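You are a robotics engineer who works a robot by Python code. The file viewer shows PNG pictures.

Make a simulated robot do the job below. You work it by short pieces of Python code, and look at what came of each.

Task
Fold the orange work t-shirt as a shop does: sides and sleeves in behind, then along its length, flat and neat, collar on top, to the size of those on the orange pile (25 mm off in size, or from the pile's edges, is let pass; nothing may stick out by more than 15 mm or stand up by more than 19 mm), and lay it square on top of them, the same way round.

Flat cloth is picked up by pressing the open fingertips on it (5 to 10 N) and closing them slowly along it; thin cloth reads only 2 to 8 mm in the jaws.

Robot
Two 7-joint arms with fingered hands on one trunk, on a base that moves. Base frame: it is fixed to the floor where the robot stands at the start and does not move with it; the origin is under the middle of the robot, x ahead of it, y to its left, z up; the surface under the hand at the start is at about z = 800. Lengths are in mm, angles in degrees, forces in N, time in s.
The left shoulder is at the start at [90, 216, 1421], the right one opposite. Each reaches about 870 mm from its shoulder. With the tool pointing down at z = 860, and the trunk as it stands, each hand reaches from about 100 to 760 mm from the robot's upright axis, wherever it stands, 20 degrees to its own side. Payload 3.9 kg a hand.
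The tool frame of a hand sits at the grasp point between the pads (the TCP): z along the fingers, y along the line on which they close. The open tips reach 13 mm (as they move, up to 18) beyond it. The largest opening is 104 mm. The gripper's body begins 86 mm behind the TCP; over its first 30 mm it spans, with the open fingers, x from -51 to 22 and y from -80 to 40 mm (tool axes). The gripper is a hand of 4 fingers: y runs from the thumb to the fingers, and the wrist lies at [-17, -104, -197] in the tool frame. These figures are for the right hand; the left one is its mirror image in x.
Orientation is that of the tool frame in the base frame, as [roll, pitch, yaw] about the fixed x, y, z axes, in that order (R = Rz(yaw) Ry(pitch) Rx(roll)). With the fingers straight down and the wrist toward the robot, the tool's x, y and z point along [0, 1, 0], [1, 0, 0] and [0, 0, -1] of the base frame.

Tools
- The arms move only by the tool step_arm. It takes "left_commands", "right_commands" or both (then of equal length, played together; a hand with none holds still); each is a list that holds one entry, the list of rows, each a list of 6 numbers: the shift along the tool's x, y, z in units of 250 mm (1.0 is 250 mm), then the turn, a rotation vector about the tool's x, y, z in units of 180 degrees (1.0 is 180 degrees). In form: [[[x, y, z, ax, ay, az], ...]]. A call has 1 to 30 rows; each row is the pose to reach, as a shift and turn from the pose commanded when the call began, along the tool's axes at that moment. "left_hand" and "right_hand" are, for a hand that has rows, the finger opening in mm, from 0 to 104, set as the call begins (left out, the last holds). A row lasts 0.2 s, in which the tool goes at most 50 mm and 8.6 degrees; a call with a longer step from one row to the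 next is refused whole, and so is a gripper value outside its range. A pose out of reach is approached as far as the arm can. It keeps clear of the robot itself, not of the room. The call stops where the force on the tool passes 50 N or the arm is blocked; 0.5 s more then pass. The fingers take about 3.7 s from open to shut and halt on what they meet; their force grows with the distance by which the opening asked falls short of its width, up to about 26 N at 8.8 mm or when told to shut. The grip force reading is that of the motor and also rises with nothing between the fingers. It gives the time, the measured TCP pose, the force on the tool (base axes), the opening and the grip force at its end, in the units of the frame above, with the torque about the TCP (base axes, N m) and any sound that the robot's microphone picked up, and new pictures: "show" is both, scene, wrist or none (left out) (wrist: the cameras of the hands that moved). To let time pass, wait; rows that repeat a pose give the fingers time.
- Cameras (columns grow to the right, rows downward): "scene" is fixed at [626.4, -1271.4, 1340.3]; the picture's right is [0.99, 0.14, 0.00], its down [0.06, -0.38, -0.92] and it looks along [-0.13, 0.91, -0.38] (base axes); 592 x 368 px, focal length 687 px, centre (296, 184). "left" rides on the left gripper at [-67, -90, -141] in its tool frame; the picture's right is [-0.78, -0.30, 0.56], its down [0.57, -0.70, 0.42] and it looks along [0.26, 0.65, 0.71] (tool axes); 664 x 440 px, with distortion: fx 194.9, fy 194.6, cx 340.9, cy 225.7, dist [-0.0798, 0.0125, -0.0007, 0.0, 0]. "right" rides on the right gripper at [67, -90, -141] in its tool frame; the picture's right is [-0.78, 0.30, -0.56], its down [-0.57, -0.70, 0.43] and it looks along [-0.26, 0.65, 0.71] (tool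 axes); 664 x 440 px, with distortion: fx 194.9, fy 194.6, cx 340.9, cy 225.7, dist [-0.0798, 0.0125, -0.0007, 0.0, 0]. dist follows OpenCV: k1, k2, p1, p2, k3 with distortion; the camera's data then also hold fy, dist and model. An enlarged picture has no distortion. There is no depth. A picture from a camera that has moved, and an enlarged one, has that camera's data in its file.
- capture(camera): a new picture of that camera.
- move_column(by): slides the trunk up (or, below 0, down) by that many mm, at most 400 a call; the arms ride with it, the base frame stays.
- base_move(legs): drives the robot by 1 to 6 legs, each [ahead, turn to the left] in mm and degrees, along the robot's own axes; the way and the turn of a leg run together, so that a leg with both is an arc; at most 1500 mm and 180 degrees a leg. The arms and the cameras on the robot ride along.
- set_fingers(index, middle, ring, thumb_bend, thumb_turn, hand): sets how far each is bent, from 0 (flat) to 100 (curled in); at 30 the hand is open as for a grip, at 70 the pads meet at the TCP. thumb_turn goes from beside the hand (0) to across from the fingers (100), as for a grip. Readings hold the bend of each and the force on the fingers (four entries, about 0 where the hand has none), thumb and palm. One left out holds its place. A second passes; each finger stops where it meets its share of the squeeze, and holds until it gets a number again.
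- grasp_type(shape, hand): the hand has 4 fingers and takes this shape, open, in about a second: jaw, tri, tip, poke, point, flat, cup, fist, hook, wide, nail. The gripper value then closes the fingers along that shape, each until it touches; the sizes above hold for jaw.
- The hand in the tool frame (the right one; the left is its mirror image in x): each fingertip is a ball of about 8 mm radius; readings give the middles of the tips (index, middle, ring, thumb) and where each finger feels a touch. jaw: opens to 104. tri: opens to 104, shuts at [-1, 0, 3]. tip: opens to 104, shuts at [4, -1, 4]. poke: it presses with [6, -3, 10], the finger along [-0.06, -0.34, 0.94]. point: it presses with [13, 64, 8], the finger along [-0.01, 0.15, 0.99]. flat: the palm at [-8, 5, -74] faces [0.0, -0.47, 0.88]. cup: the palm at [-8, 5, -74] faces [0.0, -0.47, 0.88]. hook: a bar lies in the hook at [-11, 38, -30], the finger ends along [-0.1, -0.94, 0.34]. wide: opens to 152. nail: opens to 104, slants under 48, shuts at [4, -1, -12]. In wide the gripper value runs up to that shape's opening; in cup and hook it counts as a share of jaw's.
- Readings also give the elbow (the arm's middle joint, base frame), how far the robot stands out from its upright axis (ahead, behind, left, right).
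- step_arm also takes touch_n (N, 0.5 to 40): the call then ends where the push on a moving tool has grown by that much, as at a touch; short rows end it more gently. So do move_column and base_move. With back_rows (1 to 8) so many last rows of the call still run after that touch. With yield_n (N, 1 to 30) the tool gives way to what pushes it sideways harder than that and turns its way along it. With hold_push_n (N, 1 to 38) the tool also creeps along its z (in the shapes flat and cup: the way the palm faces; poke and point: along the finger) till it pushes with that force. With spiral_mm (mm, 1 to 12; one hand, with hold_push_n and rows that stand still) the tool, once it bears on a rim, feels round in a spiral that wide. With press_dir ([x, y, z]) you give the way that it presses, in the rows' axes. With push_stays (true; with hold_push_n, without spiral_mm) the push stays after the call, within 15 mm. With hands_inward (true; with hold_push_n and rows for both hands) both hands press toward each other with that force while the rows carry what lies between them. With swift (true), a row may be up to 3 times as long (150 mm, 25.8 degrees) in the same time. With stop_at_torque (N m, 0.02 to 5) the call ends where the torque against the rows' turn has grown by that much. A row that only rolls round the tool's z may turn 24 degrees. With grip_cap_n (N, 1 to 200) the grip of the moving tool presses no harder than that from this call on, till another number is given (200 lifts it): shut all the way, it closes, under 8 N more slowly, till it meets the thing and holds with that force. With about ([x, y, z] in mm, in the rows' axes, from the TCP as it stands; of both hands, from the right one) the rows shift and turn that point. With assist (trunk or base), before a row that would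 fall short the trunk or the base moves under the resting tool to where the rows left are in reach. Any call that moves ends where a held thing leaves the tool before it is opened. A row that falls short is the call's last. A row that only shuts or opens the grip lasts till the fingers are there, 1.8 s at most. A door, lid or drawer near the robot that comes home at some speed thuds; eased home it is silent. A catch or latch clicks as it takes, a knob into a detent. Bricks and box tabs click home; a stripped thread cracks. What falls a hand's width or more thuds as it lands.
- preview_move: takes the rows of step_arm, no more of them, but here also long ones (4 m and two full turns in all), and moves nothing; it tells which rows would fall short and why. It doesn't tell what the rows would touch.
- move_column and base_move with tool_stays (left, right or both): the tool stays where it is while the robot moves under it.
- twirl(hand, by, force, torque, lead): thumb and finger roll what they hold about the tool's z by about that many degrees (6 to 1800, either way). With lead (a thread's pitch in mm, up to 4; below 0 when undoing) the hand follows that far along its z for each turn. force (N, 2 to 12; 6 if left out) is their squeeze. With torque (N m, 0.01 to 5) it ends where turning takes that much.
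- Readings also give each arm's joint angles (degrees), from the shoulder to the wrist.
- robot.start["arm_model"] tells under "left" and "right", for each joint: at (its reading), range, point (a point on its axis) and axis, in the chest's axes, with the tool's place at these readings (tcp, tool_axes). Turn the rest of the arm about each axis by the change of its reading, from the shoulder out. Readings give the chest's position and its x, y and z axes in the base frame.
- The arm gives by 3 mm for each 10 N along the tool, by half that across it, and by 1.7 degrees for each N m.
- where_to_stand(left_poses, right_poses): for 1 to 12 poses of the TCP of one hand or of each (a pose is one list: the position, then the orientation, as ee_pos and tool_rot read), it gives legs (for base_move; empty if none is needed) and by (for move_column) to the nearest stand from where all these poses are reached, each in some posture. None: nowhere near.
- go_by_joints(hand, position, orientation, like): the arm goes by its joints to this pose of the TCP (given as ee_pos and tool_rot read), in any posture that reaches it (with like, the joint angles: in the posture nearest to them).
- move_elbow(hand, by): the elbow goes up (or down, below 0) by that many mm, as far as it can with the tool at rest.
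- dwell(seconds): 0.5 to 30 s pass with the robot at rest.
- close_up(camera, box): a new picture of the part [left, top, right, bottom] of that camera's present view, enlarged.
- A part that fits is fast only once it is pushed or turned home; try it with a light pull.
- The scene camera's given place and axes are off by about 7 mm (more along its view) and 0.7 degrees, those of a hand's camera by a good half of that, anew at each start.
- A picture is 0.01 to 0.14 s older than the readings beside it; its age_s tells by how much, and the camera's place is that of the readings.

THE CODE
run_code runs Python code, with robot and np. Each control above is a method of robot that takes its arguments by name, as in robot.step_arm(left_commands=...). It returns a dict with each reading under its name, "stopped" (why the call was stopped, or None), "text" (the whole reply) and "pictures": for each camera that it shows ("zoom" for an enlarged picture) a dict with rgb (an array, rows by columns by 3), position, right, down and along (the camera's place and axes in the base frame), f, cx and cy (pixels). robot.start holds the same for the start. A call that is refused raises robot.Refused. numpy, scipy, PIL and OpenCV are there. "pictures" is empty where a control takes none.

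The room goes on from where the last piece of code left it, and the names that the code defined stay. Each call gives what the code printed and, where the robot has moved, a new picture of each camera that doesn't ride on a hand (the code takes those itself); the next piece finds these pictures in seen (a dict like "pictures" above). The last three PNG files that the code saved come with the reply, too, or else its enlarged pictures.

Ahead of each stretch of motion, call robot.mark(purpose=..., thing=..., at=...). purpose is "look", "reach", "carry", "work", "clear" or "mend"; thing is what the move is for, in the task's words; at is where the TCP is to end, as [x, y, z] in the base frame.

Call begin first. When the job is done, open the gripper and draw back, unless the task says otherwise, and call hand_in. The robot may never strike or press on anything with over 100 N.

Request:
begin()

```text
The code runs in /workdir/runs/start0.
t: 0.0
left_ee_pos: [601.0, -90.7, 1092.2]
left_tool_rot: [-180.0, 0.2, 90.2]
left_wrist_force: [0.0, 0.0, 0.0]
left_wrist_torque: [0.0, 0.0, 0.0]
left_width: 103.5
left_grip_force: 0.1
left_shape: jaw
left_bend: [30.0, 30.0, 30.0, 30.0, 98.0]
left_finger forces: [0.0, 0.0, 0.1, 0.0, 0.1, 0.0]
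left_fingertips: [[-12.2, 59.2, 3.0], [11.9, 59.6, 4.1], [35.3, 59.0, -0.2], [0.3, -59.3, 1.0]]
left_joint angles: [103.6, 20.6, -109.3, 72.1, -105.5, 50.8, -93.8]
left_elbow: [375.1, 188.0, 1474.0]
right_ee_pos: [396.3, -455.1, 1021.9]
right_tool_rot: [-179.8, 0.1, 90.3]
right_wrist_force: [0.0, 0.0, 0.0]
right_wrist_torque: [0.0, 0.0, 0.0]
right_width: 103.7
right_grip_force: 0.2
right_shape: jaw
right_bend: [30.0, 30.0, 30.0, 30.0, 98.0]
right_finger forces: [0.0, 0.0, 0.0, 0.0, 0.0, 0.0]
right_fingertips: [[12.3, 59.0, 2.7], [-10.7, 60.0, 4.3], [-34.8, 58.3, 0.1], [-1.4, -59.7, 0.9]]
right_joint angles: [-49.1, 83.3, 6.6, 122.3, 36.3, -24.8, 45.1]
right_elbow: [-13.1, -503.0, 1390.0]
trunk travel left (down, up): [-850.0, 90.0]
robot x, y, heading: [3.2, 3.6, -0.1]
stands out: [680.0, 240.0, 280.0, 570.0]
chest position: [0.2, -0.5, 1397.0]
chest axes: [[1.0, 0.0, -0.0002], [0.0, 1.0, 0.0002], [0.0002, -0.0002, 1.0]]
at 0 s; pictures: scene
```

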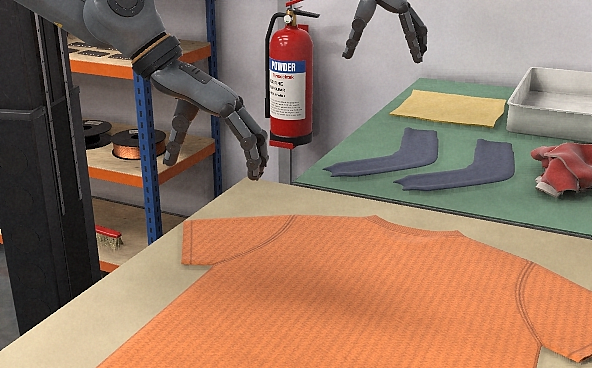

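```python
from PIL import Image
import json
print(robot.start.keys())
print(robot.start['arm_model'])
P={}
for c in ['scene','left','right']:
    r=robot.capture(camera=c)
    p=r['pictures'][c]; P[c]=p
    print(c,{k:v for k,v in p.items() if k!='rgb'})
    im=Image.fromarray(p['rgb']); im=im.resize((im.width*2,im.height*2),Image.LANCZOS); im.save(f'{c}0.png')
```

```text
dict_keys(['stopped', 'text', 't', 'left_ee_pos', 'left_tool_rot', 'left_wrist_force', 'left_wrist_torque', 'left_width', 'left_grip_force', 'left_shape', 'left_bend', 'left_finger forces', 'left_fingertips', 'left_joint angles', 'left_elbow', 'right_ee_pos', 'right_tool_rot', 'right_wrist_force', 'right_wrist_torque', 'right_width', 'right_grip_force', 'right_shape', 'right_bend', 'right_finger forces', 'right_fingertips', 'right_joint angles', 'right_elbow', 'trunk travel left (down, up)', 'robot x, y, heading', 'stands out', 'chest position', 'chest axes', 'pictures', 'arm_model'])
{'left': {'at': [103.56, 20.62, -109.26, 72.1, -105.47, 50.8, -93.85], 'range': [[-66.0, 170.0], [-23.0, 147.0], [-147.0, 147.0], [2.0, 144.0], [-164.0, 164.0], [-115.0, 115.0], [-172.0, 172.0]], 'point': [[69.8, 153.8, 0.1], [89.8, 215.8, 24.3], [173.9, 214.8, 45.2], [374.3, 188.3, 77.0], [446.9, 110.9, 37.8], [496.1, -72.9, -108.0], [529.2, -73.0, -152.0]], 'axis': [[0.0, -0.9554, -0.2953], [-0.2346, -0.2871, 0.9287], [-0.9704, 0.0119, -0.2414], [0.2023, 0.587, -0.7839], [-0.4242, 0.774, 0.4701], [0.7968, 0.0723, 0.5999], [-0.6016, 0.0017, 0.7988]], 'slides': [False, False, False, False, False, False, False], 'tcp': [600.5, -90.3, -304.5], 'tool_axes': [[-0.0032, 1.0, -0.0045], [1.0, 0.0032, -0.0003], [-0.0003, -0.0045, -1.0]]}, 'right': {'at': [-49.14, 83.25, 6.55, 122.32, 36.33, -24.84, 45.1], 'range': [[-66.0, 170.0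], [-23.0, 147.0], [-147.0, 147.0], [2.0, 144.0], [-164.0, 164.0], [-115.0, 115.0], [-172.0, 172.0]], 'point': [[69.8, -153.3, 0.1], [54.3, -220.7, 6.9], [27.6, -303.2, 8.4], [-12.8, -503.2, -7.3], [76.2, -498.3, -76.9], [292.1, -471.8, -177.9], [325.1, -471.7, -221.9]], 'axis': [[0.0, -0.9553, 0.2957], [-0.6543, 0.2236, 0.7224], [-0.3068, -0.9516, 0.0167], [0.612, -0.1838, 0.7692], [0.78, 0.3007, -0.5487], [0.5703, -0.7025, 0.4257], [0.5997, 0.0019, -0.8002]], 'slides': [False, False, False, False, False, False, False], 'tcp': [395.9, -454.8, -374.7], 'tool_axes': [[-0.005, 1.0, -0.0013], [1.0, 0.0049, -0.0026], [-0.0026, -0.0013, -1.0]]}}
scene {'position': array([  626.4, -1271.4,  1340.3]), 'right': array([0.9896, 0.1436, 0.    ]), 'down': array([ 0.0551, -0.3795, -0.9236]), 'along': array([-0.1326,  0.914 , -0.3835]), 'f': 686.7, 'cx': 296.0, 'cy': 184.0, 'age_s': 0.076}
left {'position': array([ 510. , -156.5, 1232.7]), 'right': array([-0.2947, -0.7797, -0.5526]), 'down': array([-0.7041,  0.5682, -0.426 ]), 'along': array([ 0.646 ,  0.2635, -0.7163]), 'f': 194.9, 'cx': 340.9, 'cy': 225.7, 'fy': 194.6, 'dist': array([-0.0798,  0.0125, -0.0007,  0.    ,  0.    ]), 'model': 'radial', 'age_s': 0.078}
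right {'position': array([ 306.6, -389.6, 1163. ]), 'right': array([ 0.3026, -0.7732,  0.5572]), 'down': array([-0.7002, -0.577 , -0.4205]), 'along': array([ 0.6467, -0.263 , -0.716 ]), 'f': 194.9, 'cx': 340.9, 'cy': 225.7, 'fy': 194.6, 'dist': array([-0.0798,  0.0125, -0.0007,  0.    ,  0.    ]), 'model': 'radial', 'age_s': 0.083}
at 0 s; pictures: scene0.png, left0.png, right0.png
```

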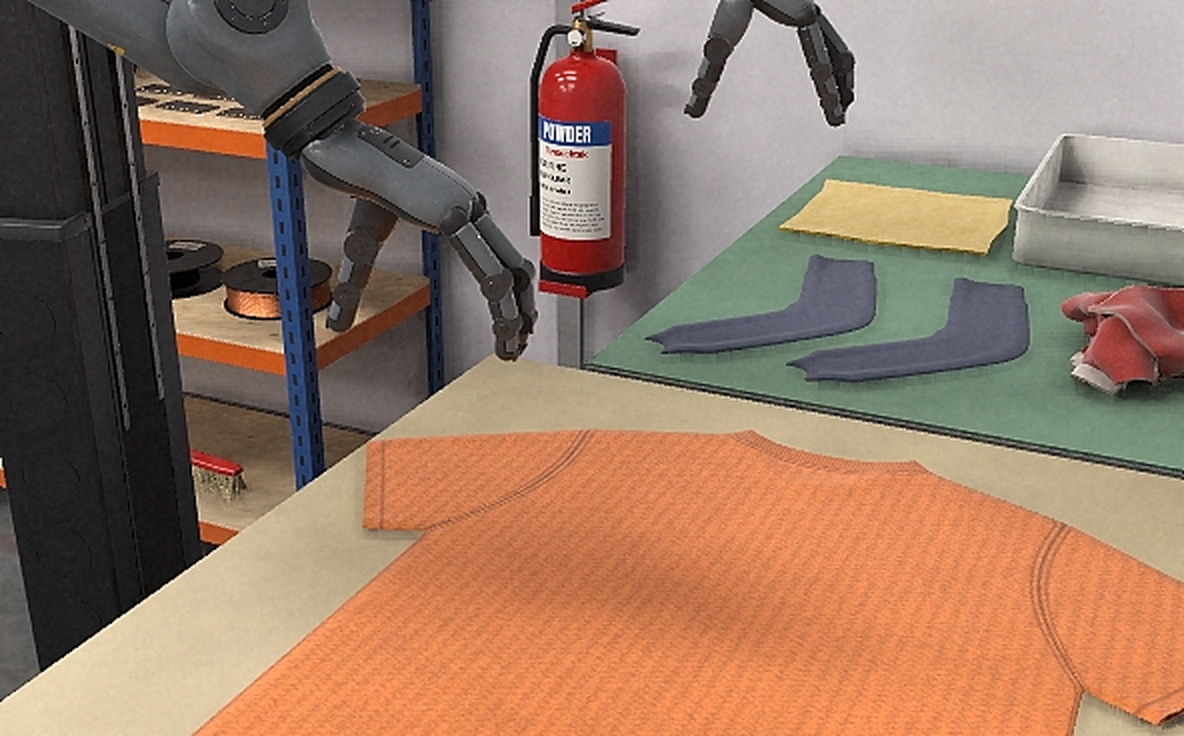

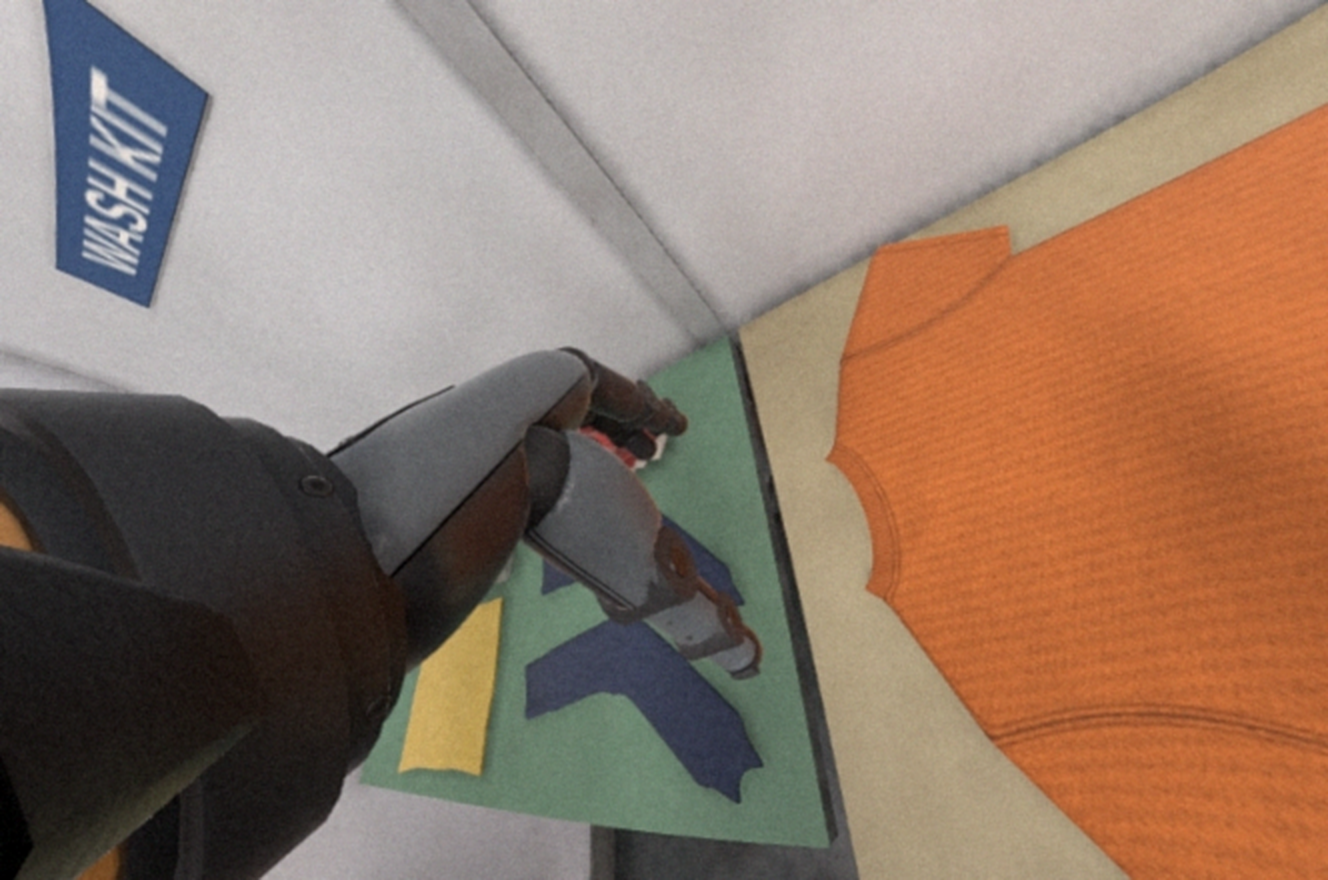

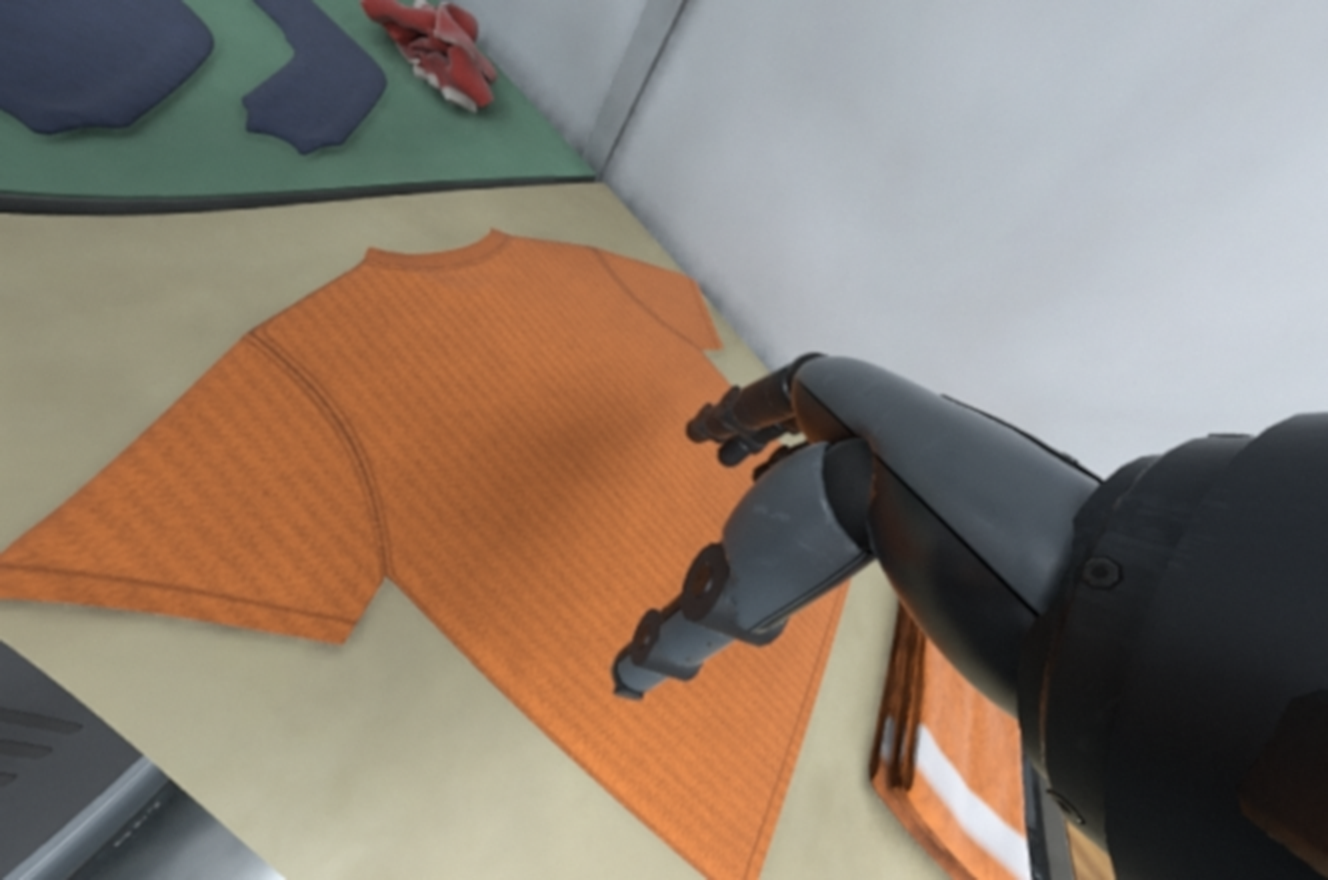

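```python
import cv2
from scipy.spatial.transform import Rotation as Rot
from PIL import ImageDraw
def proj(p,X):
    X=np.asarray(X,float); d=X-p['position']
    z=d@p['along']; x=(d@p['right'])/z; y=(d@p['down'])/z
    if p.get('dist') is not None:
        k1,k2,p1,p2,k3=p['dist']; r2=x*x+y*y
        s=1+k1*r2+k2*r2**2+k3*r2**3
        x,y=x*s+2*p1*x*y+p2*(r2+2*x*x), y*s+p1*(r2+2*y*y)+2*p2*x*y
        bad=(z<=0)|(r2>7)
    else: bad=z<=0
    u=p['cx']+p['f']*x; v=p['cy']+p.get('fy',p['f'])*y
    u=np.where(bad,-1e4,u); v=np.where(bad,-1e4,v)
    return np.stack([u,v],-1)
def ray(p,u,v):
    xd=(u-p['cx'])/p['f']; yd=(v-p['cy'])/p.get('fy',p['f']); x,y=xd,yd
    if p.get('dist') is not None:
        k1,k2,p1,p2,k3=p['dist']
        for i in range(100):
            r2=x*x+y*y; s=1+k1*r2+k2*r2**2+k3*r2**3
            x=(xd-(2*p1*x*y+p2*(r2+2*x*x)))/s; y=(yd-(p1*(r2+2*y*y)+2*p2*x*y))/s
    d=p['along']+x*p['right']+y*p['down']; return d/np.linalg.norm(d)
def hit(p,u,v,z=800):
    d=ray(p,u,v); return p['position']+d*(z-p['position'][2])/d[2]
def ortho(p,xr=(100,1200),yr=(-1300,200),z=800,s=1.0,grid=100,name=None,marks=[]):
    # picture: up = +x, left = +y
    xs=np.arange(xr[1],xr[0],-1/s); ys=np.arange(yr[1],yr[0],-1/s)
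    Y,X=np.meshgrid(ys,xs); W=np.stack([X,Y,np.full_like(X,z)],-1)
    uv=proj(p,W).astype(np.float32)
    o=cv2.remap(p['rgb'],uv[...,0],uv[...,1],cv2.INTER_CUBIC)
    im=Image.fromarray(o); d=ImageDraw.Draw(im,'RGBA')
    if grid:
        for x in range(int(np.ceil(xr[0]/grid))*grid,int(xr[1])+1,grid):
            r=(xr[1]-x)*s; d.line([(0,r),(im.width,r)],fill=(0,255,255,70)); d.text((2,r+1),str(x),fill=(255,255,0,255))
        for y in range(int(np.ceil(yr[0]/grid))*grid,int(yr[1])+1,grid):
            c=(yr[1]-y)*s; d.line([(c,0),(c,im.height)],fill=(0,255,255,70)); d.text((c+2,2),str(y),fill=(255,255,0,255))
    for m in marks:
        c=(yr[1]-m[1])*s; r=(xr[1]-m[0])*s; d.ellipse([c-3,r-3,c+3,r+3],outline=(0,0,255,255))
    if name: im.save(name)
    return im
for c in P: ortho(P[c],name=f'o_{c}.png',s=0.9)
```

```text
at 0 s; pictures: o_scene.png, o_left.png, o_right.png
```

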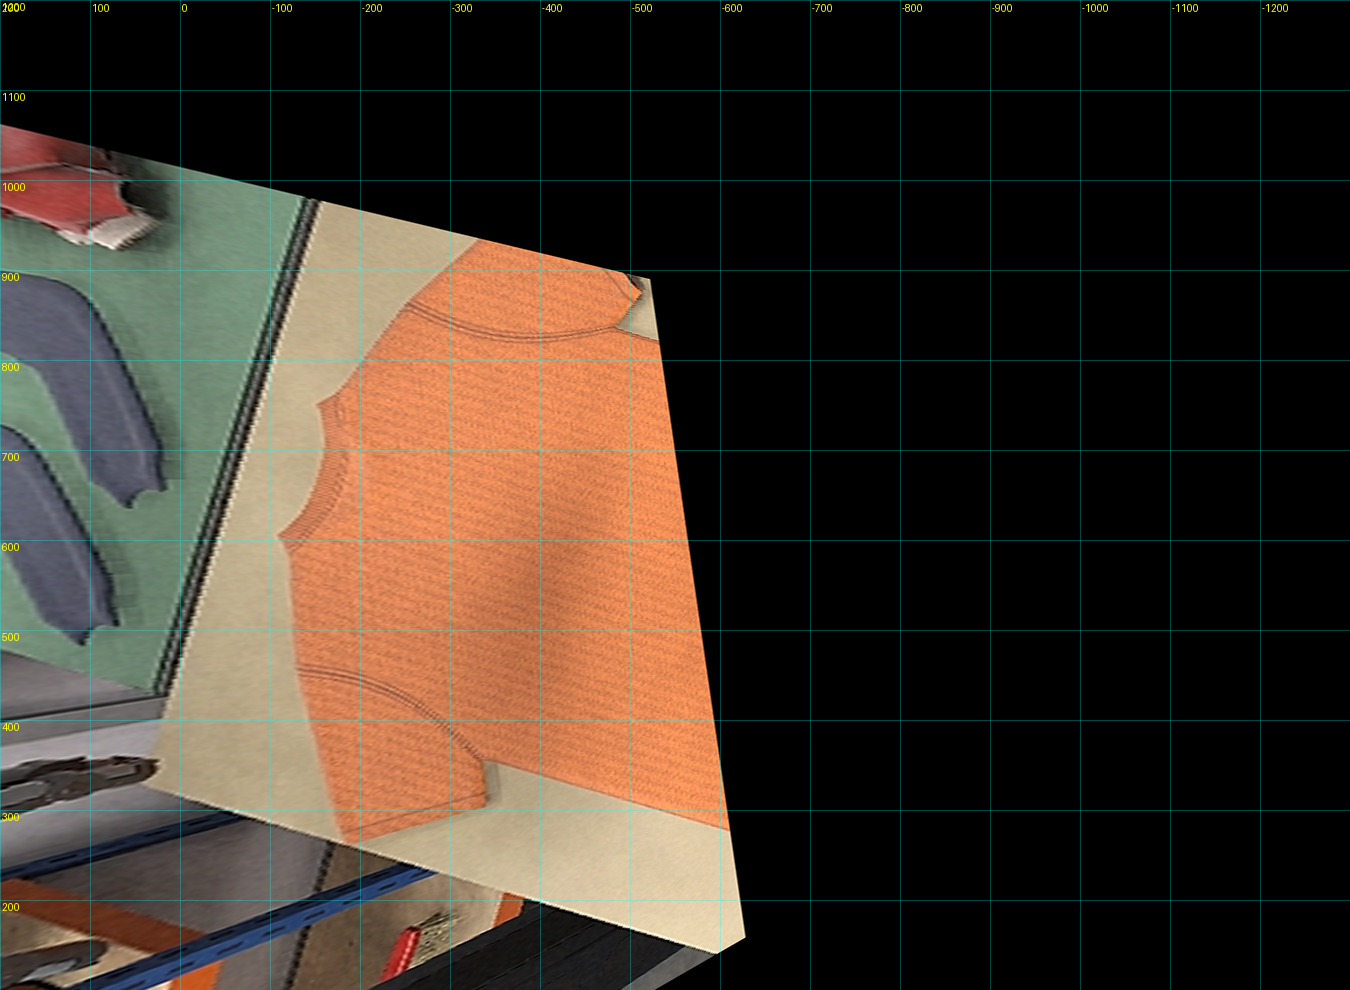

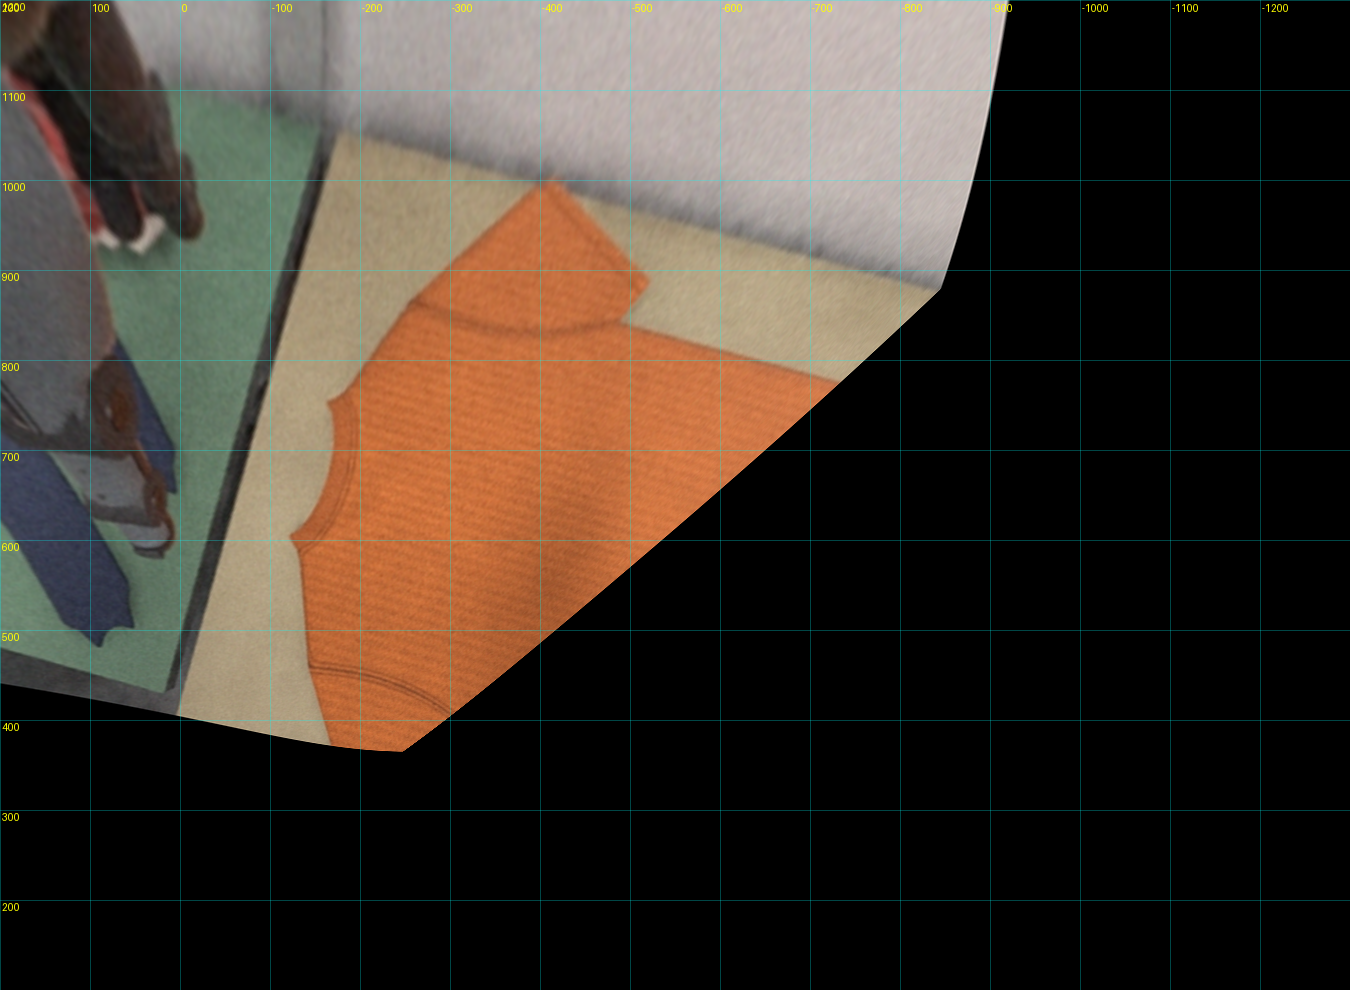

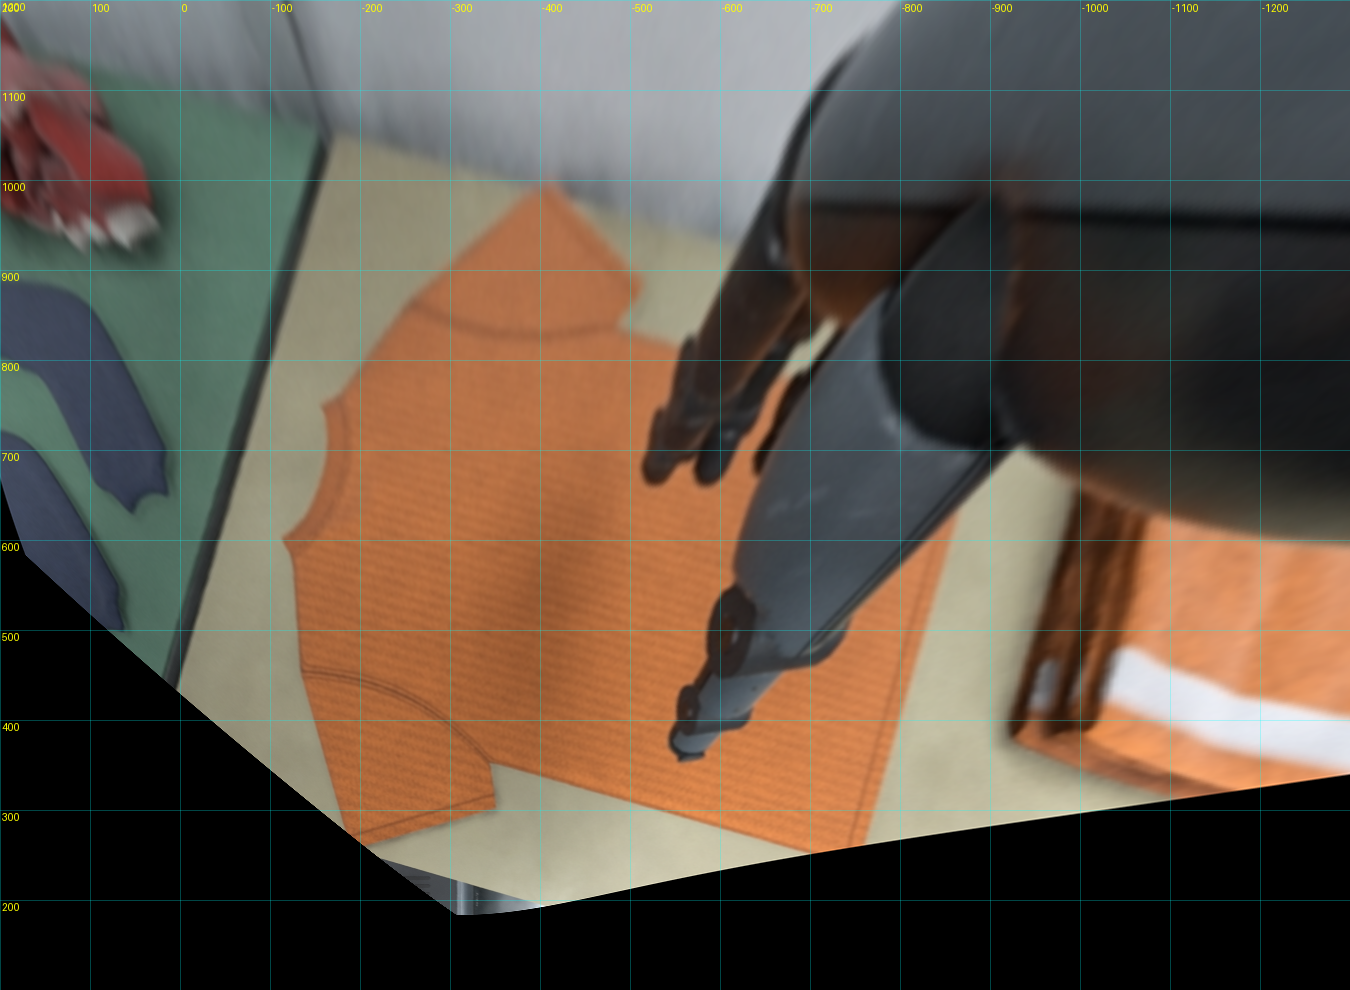

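```python
def zoom(cam,box,name):
    r=robot.close_up(camera=cam,box=box); p=r['pictures']['zoom']; Image.fromarray(p['rgb']).save(name); return p
z1=zoom('right',[400,260,664,440],'z1.png')
z2=zoom('scene',[340,190,490,280],'z2.png')
z3=zoom('right',[0,280,240,440],'z3.png')
print(z1['rgb'].shape,{k:v for k,v in z1.items() if k!='rgb'})
for uv in [(75,100),(100,280),(62,20),(35,170)]:
    d=ray(P['scene'],*uv)
    for y in (-100,0,100):
        print(uv,y,(P['scene']['position']+d*(y-P['scene']['position'][1])/d[1]).round())
```

```text
(441, 664, 3) {'position': array([ 306.6, -389.6, 1163. ]), 'right': array([ 0.3026, -0.7732,  0.5572]), 'down': array([-0.7002, -0.577 , -0.4205]), 'along': array([ 0.6467, -0.263 , -0.716 ]), 'f': 405.3, 'cx': -114.2, 'cy': -72.2, 'age_s': 0.083}
(75, 100) -100 [  40. -100.  994.]
(75, 100) 0 [-10.   0. 964.]
(75, 100) 100 [-60. 100. 934.]
(100, 280) -100 [  44. -100.  608.]
(100, 280) 0 [ -5.   0. 545.]
(100, 280) 100 [-55. 100. 483.]
(62, 20) -100 [  34. -100. 1141.]
(62, 20) 0 [ -16.    0. 1124.]
(62, 20) 100 [ -67.  100. 1107.]
(35, 170) -100 [ -62. -100.  848.]
(35, 170) 0 [-121.    0.  806.]
(35, 170) 100 [-180.  100.  764.]
at 0 s; pictures: z1.png, z2.png, z3.png
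```

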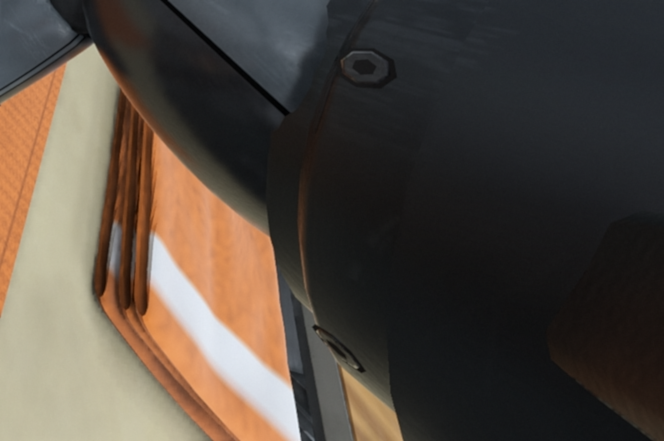

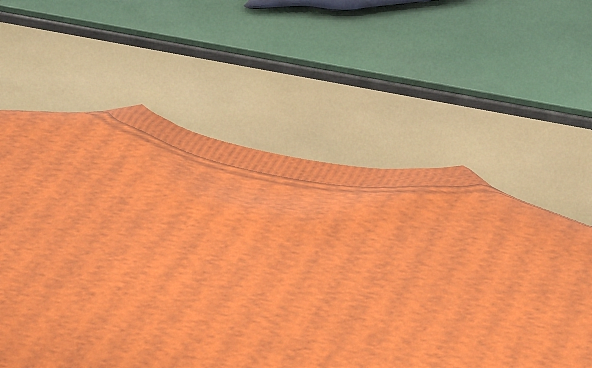

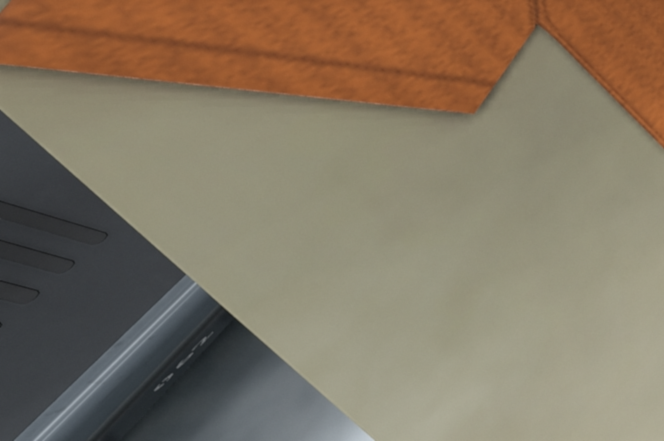

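```python
TH=np.radians(-15.4)
U=np.array([np.cos(TH),np.sin(TH),0]); V=np.array([-np.sin(TH),np.cos(TH),0]); Z=np.array([0,0,1.])
def T2B(u,v,z=0): return U*u+V*v+Z*z
def B2T(p): p=np.asarray(p,float); return np.stack([p@U,p@V,p@Z],-1)
def orthoT(p,ur=(250,1100),vr=(-1300,150),z=800,s=1.0,grid=100,name=None,marks=[],lines=[]):
    us=np.arange(ur[1],ur[0],-1/s); vs=np.arange(vr[1],vr[0],-1/s)
    Vv,Uu=np.meshgrid(vs,us); W=Uu[...,None]*U+Vv[...,None]*V+Z*z
    uv=proj(p,W).astype(np.float32)
    o=cv2.remap(p['rgb'],uv[...,0],uv[...,1],cv2.INTER_CUBIC)
    im=Image.fromarray(o); d=ImageDraw.Draw(im,'RGBA')
    if grid:
        for x in range(int(np.ceil(ur[0]/grid))*grid,int(ur[1])+1,grid):
            r=(ur[1]-x)*s; d.line([(0,r),(im.width,r)],fill=(0,255,255,70)); d.text((2,r+1),str(x),fill=(255,255,0,255))
        for y in range(int(np.ceil(vr[0]/grid))*grid,int(vr[1])+1,grid):
            c=(vr[1]-y)*s; d.line([(c,0),(c,im.height)],fill=(0,255,255,70)); d.text((c+2,2),str(y),fill=(255,255,0,255))
    for m in marks:
        c=(vr[1]-m[1])*s; r=(ur[1]-m[0])*s; d.ellipse([c-3,r-3,c+3,r+3],outline=(0,0,255,255))
    for L in lines:
        d.line([((vr[1]-m[1])*s,(ur[1]-m[0])*s) for m in L],fill=(0,0,255,160))
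    if name: im.save(name)
    return im
for c in P: orthoT(P[c],vr=(-1000,150),name=f'o_{c}.png',s=1.2)
def Rdown(yawT=0,pitch=0,roll=0):
    # yawT: finger side (tool y) direction measured from +u toward +v; pitch>0 tilts tips toward the finger side; roll about tool y
    R0=np.array([[0,1,0],[1,0,0],[0,0,-1.]])
    return Rot.from_euler('z',TH+np.radians(yawT)).as_matrix()@R0@Rot.from_euler('x',-pitch,degrees=True).as_matrix()@Rot.from_euler('y',roll,degrees=True).as_matrix()
def pose6(p,R): return [float(x) for x in p]+[float(x) for x in Rot.from_matrix(R).as_euler('xyz',degrees=True)]
print(Rdown(0,20).round(2))
r=robot.where_to_stand(left_poses=[pose6(T2B(1000,-160,812),Rdown()),pose6(T2B(370,-160,812),Rdown())],right_poses=[pose6(T2B(915,-630,812),Rdown()),pose6(T2B(460,-630,812),Rdown())])
print(r['text'])
```

```text
[[ 0.27  0.91  0.33]
 [ 0.96 -0.25 -0.09]
 [ 0.    0.34 -0.94]]
legs: [[0.0, -63.4], [503.1, 0.0], [0.0, 48.4]]
by: -200.0
at 0 s; pictures: scene, o_scene.png, o_left.png, o_right.png
```

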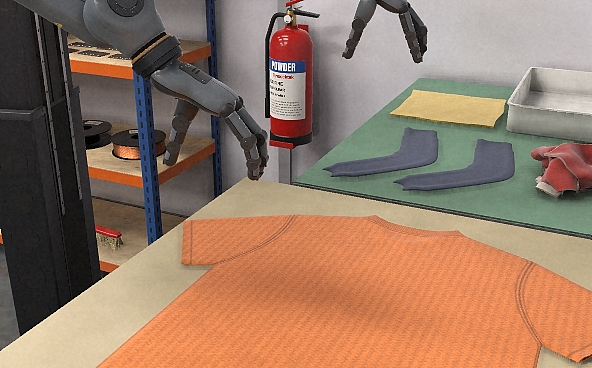

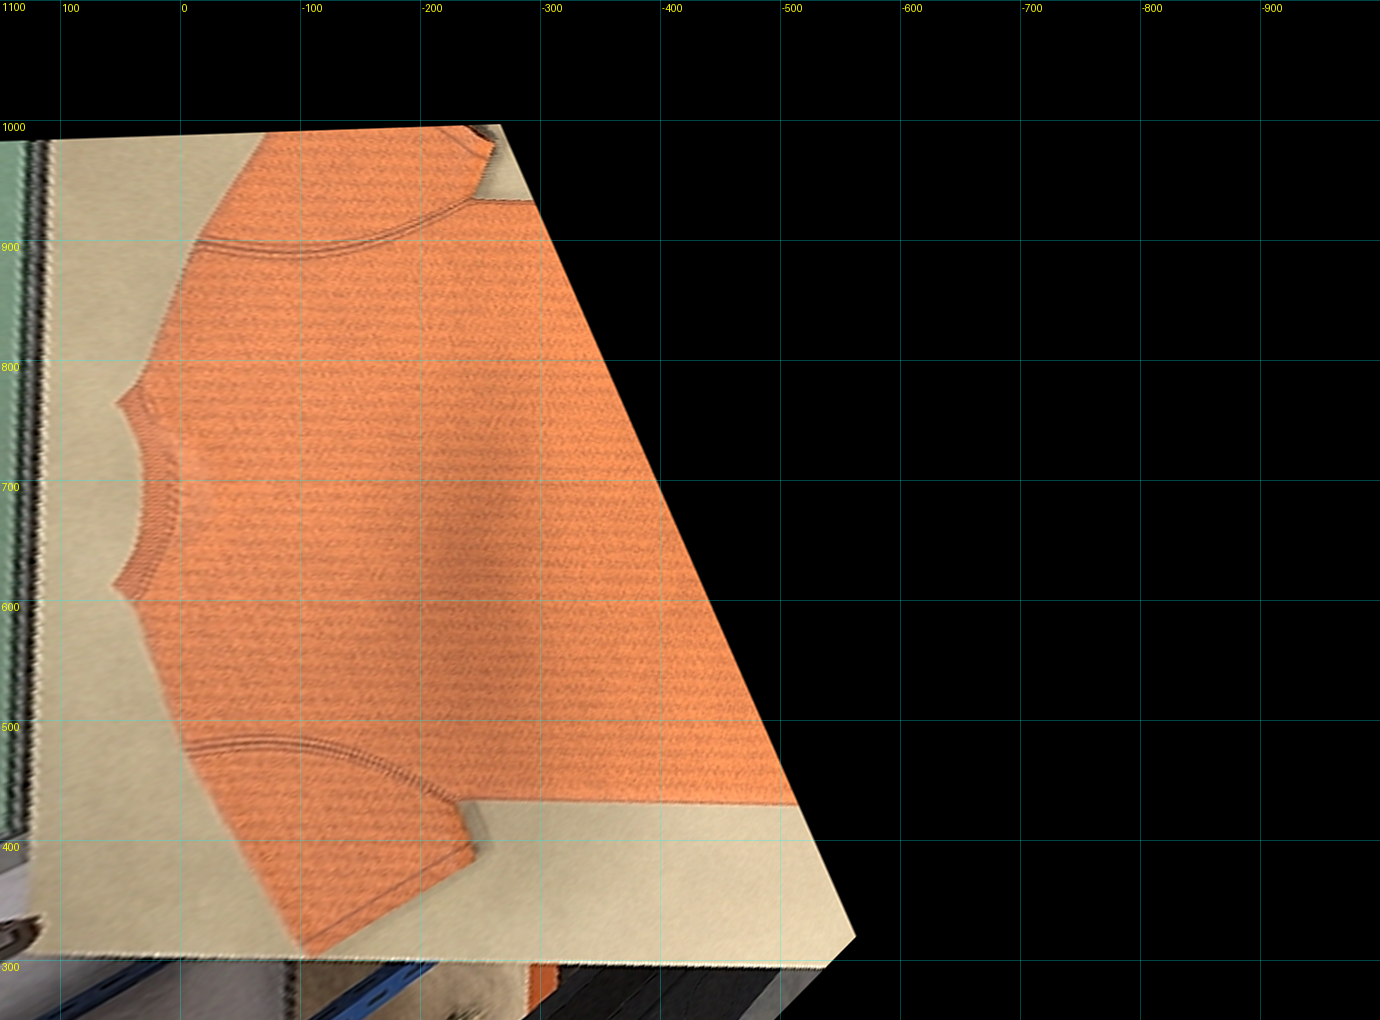

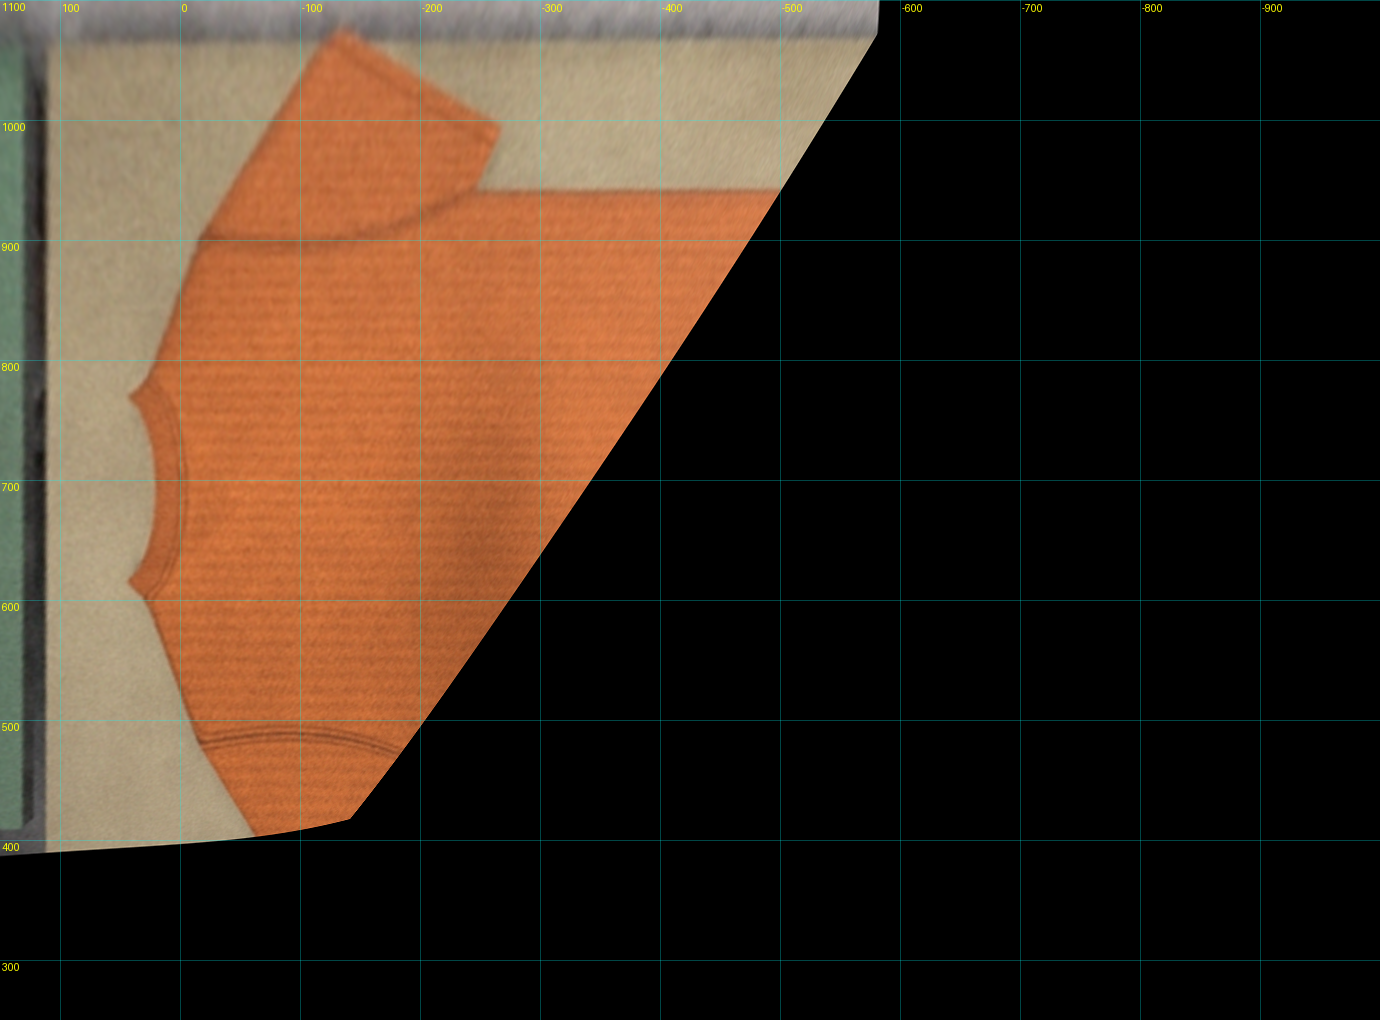

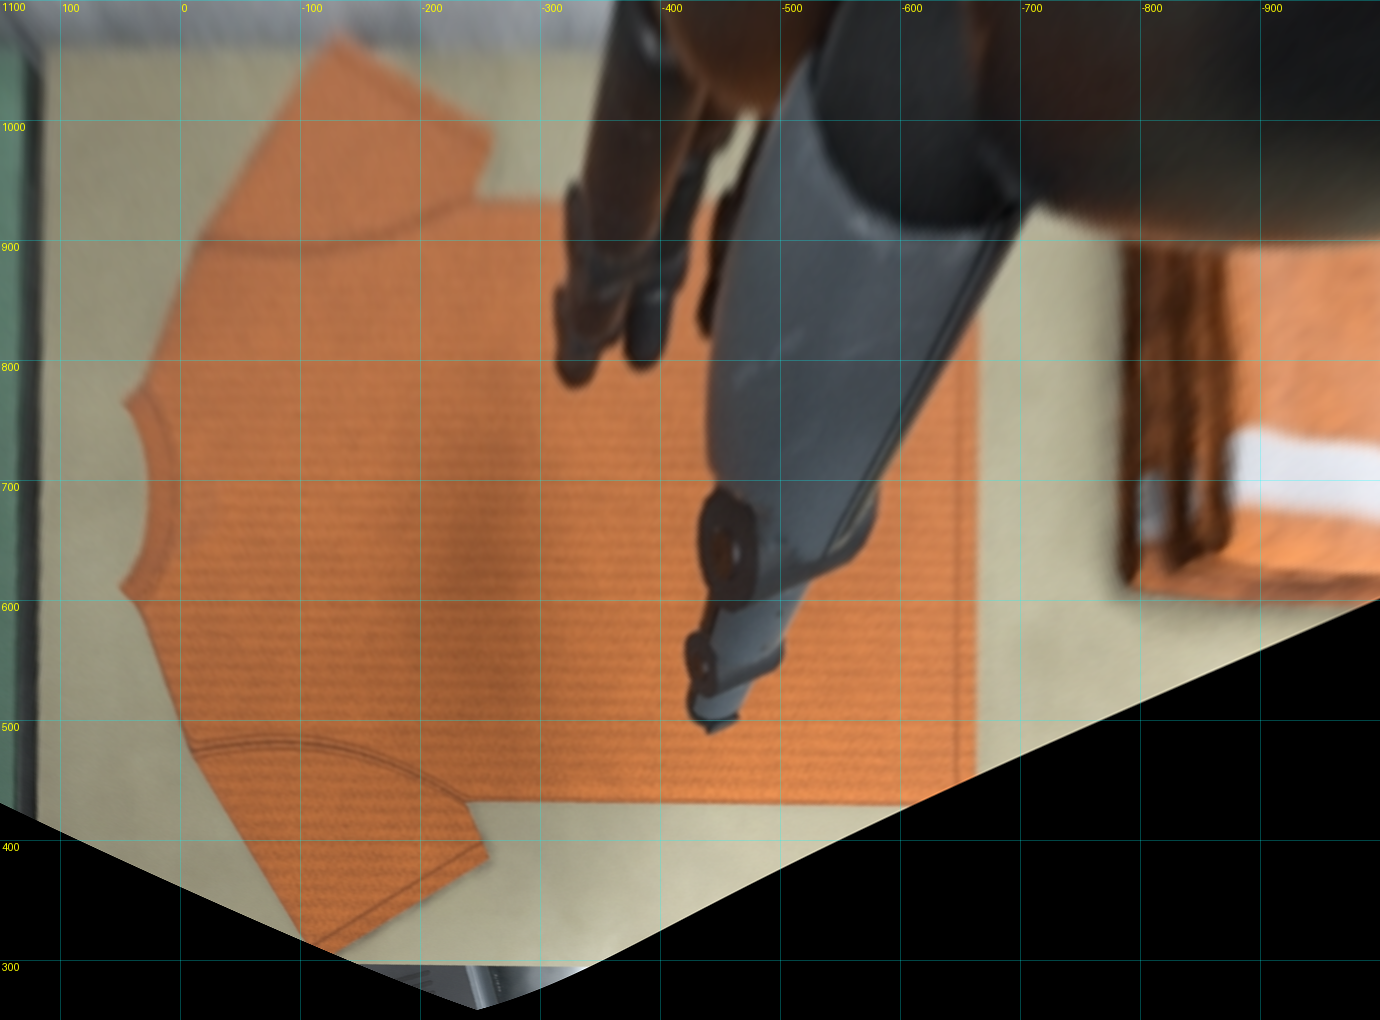

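```python
from scipy.optimize import least_squares
AM=robot.start['arm_model']
def fk(h,q,full=False):
    m=AM[h]; R=np.eye(3); t=np.zeros(3); pts=[]
    for i in range(7):
        a=np.array(m['axis'][i]); p=np.array(m['point'][i])
        pts.append(R@p+t)
        Ri=Rot.from_rotvec(a/np.linalg.norm(a)*np.radians(q[i]-m['at'][i])).as_matrix()
        t=R@(p-Ri@p)+t; R=R@Ri
    tcp=R@np.array(m['tcp'])+t; Rt=R@np.array(m['tool_axes']).T
    return (tcp,Rt,np.array(pts)) if full else (tcp,Rt)
def ik(h,p,R,q0=None,tries=1,margin=3):
    m=AM[h]; lo=np.array(m['range'])[:,0]+margin; hi=np.array(m['range'])[:,1]-margin
    best=None; rng=np.random.default_rng(0)
    for k in range(tries):
        qs=np.clip(np.array(q0 if q0 is not None else m['at'],float),lo+.01,hi-.01) if k==0 else rng.uniform(lo,hi)
        def f(q):
            t,Rt=fk(h,q); return np.r_[t-p,Rot.from_matrix(R.T@Rt).as_rotvec()*300,(q-qs)*0.002]
        s=least_squares(f,qs,bounds=(lo,hi),max_nfev=80)
        e=np.linalg.norm(s.fun[:6])
        if best is None or e<best[0]: best=(e,s.x)
        if e<0.5: break
    return best
def to_chest(p,R,ur,vr,hd,cz):
    Rb=Rot.from_euler('z',TH+np.radians(hd)).as_matrix()
    return Rb.T@(p-T2B(ur,vr,cz)),Rb.T@R
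import time; t0=time.time()
for ur in (150,190):
  for cz in (1250,1150,1080):
    out=[]
    for h,(u,v) in [('left',(1020,-150)),('left',(980,-150)),('right',(915,-640)),('left',(350,-140)),('right',(455,-640))]:
        p,R=to_chest(T2B(u,v,812),Rdown(),ur,-390,0,cz)
        e,q=ik(h,p,R,tries=2); out.append((round(e),q.round().astype(int).tolist()))
    print(ur,cz,out)
print(time.time()-t0)
```

```text
150 1250 [(73, [70, 19, -104, 21, 89, -21, 32]), (39, [69, 19, -100, 21, 90, -24, 29]), (0, [53, 29, -59, 42, 46, -37, 33]), (38, [68, 60, -144, 141, 161, 82, -42]), (0, [-42, 52, -27, 136, -15, -47, 57])]
150 1150 [(45, [76, 22, -92, 21, 90, -32, 22]), (11, [76, 22, -89, 21, 90, -35, 20]), (0, [58, 43, -64, 63, 52, -47, 41]), (75, [72, 144, -144, 141, -121, -2, -169]), (34, [-52, 144, -12, 141, -34, -43, 160])]
150 1080 [(33, [81, 24, -88, 21, 90, -40, 19]), (0, [85, 24, -106, 22, 111, -39, 17]), (16, [99, 44, -144, 52, -18, 22, 169]), (106, [-63, 14, 34, 141, -107, 63, 146]), (68, [-31, 18, 28, 141, -132, 83, 169])]
190 1250 [(39, [69, 19, -100, 21, 90, -24, 29]), (5, [68, 20, -97, 21, 90, -26, 25]), (0, [41, 34, -47, 61, 33, -45, 37]), (45, [58, 57, -144, 141, 155, 91, -43]), (0, [-53, 46, -24, 138, -20, -41, 51])]
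190 1150 [(11, [76, 22, -89, 21, 90, -35, 20]), (0, [94, 30, -139, 51, 118, -17, 39]), (0, [53, 51, -62, 78, 46, -50, 48]), (87, [86, -20, -144, 141, -133, 106, 20]), (48, [-59, 144, -14, 141, -44, -50, 165])]
190 1080 [(0, [85, 24, -106, 22, 111, -39, 17]), (0, [103, 35, -140, 59, 121, -21, 37]), (28, [103, 51, -144, 65, -22, 16, 169]), (110, [-63, -20, 44, 141, -103, 81, 116]), (95, [-17, 137, -41, 141, -54, -20, 169])]
6.092042446136475
at 0 s; pictures: none, as the robot has not moved
```

```python
QL=[-20,50,20,125,20,-40,-50]; QR=[-20,50,-20,125,-20,-40,50]
def chk(h,u,v,z,R,ur,vr,hd,cz,q0=None,tries=3):
    p,Rc=to_chest(T2B(u,v,z),R,ur,vr,hd,cz)
    e,q=ik(h,p,Rc,q0=q0 if q0 is not None else (QL if h=='left' else QR),tries=tries); return round(e),q.round().astype(int).tolist()
print(AM['left']['range'])
for ur in (60,110):
  for cz in (1397,1300):
    print(ur,cz)
    for yaw in (0,-45,-90):
        print('  ',yaw,chk('left',335,-125,812,Rdown(yaw),ur,-385,0,cz),chk('left',760,-125,822,Rdown(yaw),ur,-385,0,cz),chk('right',450,-640,812,Rdown(-yaw),ur,-385,0,cz),chk('right',650,-640,812,Rdown(-yaw),ur,-385,0,cz))
```

```text
[[-66.0, 170.0], [-23.0, 147.0], [-147.0, 147.0], [2.0, 144.0], [-164.0, 164.0], [-115.0, 115.0], [-172.0, 172.0]]
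60 1397
   0 (0, [-46, -2, -10, 111, 3, -30, -10]) (0, [49, 16, -72, 18, 56, -16, 30]) (0, [-20, 35, -33, 99, -14, -34, 53]) (0, [14, 25, -33, 66, 7, -35, 38])
   -45 (0, [-37, 30, -14, 113, 49, -40, -50]) (37, [49, 21, -40, 21, 91, -38, -67]) (0, [8, 65, -68, 98, 21, -8, 24]) (0, [34, 41, -60, 60, 90, -27, -43])
   -90 (0, [-23, 38, -16, 106, 68, -66, -88]) (91, [52, 22, -39, 21, 91, -61, -104]) (0, [47, 62, -113, 78, -6, 29, 39]) (21, [47, 22, -36, 21, 91, -66, -108])
60 1300
   0 (0, [-54, -4, -12, 131, 2, -44, -12]) (0, [30, 15, -15, 57, 13, -48, 16]) (0, [-23, 46, -31, 119, -6, -47, 52]) (0, [11, 34, -32, 88, 13, -50, 38])
   -45 (0, [-45, 37, -9, 131, 47, -47, -39]) (0, [46, 25, -25, 37, 70, -52, -53]) (0, [8, 80, -63, 118, 26, -14, 26]) (0, [26, 50, -45, 83, 72, -39, -25])
   -90 (0, [-29, 45, -9, 124, 72, -72, -78]) (53, [58, 25, -37, 21, 91, -71, -100]) (0, [68, 74, -129, 98, -3, 26, 41]) (0, [48, 43, -59, 53, 111, -64, -90])
110 1397
   0 (0, [-54, 6, -14, 112, -2, -23, 1]) (0, [25, 15, -21, 50, 11, -33, 22]) (0, [-29, 35, -32, 102, -20, -31, 55]) (0, [5, 28, -33, 77, 2, -36, 41])
   -45 (0, [-45, 33, -15, 116, 51, -35, -53]) (2, [47, 21, -37, 21, 91, -41, -70]) (0, [-2, 66, -63, 100, 2, -6, 37]) (0, [29, 50, -65, 76, 80, -20, -28])
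   -90 (0, [-31, 39, -15, 111, 67, -64, -90]) (57, [50, 22, -38, 21, 91, -64, -106]) (0, [41, 67, -109, 86, -11, 24, 38]) (0, [38, 34, -50, 43, 102, -62, -100])
110 1300
   0 (0, [-63, 14, -17, 132, -6, -32, 9]) (0, [19, 18, -16, 74, 11, -52, 19]) (0, [-32, 48, -31, 124, -13, -43, 57]) (0, [3, 38, -32, 98, 9, -51, 42])
   -45 (0, [-55, 31, -6, 135, 48, -47, -49]) (0, [30, 31, -23, 64, 62, -55, -41]) (0, [-7, 81, -55, 122, 15, -13, 31]) (0, [17, 56, -44, 95, 66, -37, -18])
   -90 (0, [-39, 48, -8, 129, 72, -66, -80]) (17, [56, 25, -36, 21, 91, -75, -102]) (0, [68, 79, -134, 107, 1, 20, 32]) (0, [48, 56, -72, 73, 121, -53, -87])
at 0 s; pictures: none, as the robot has not moved
```

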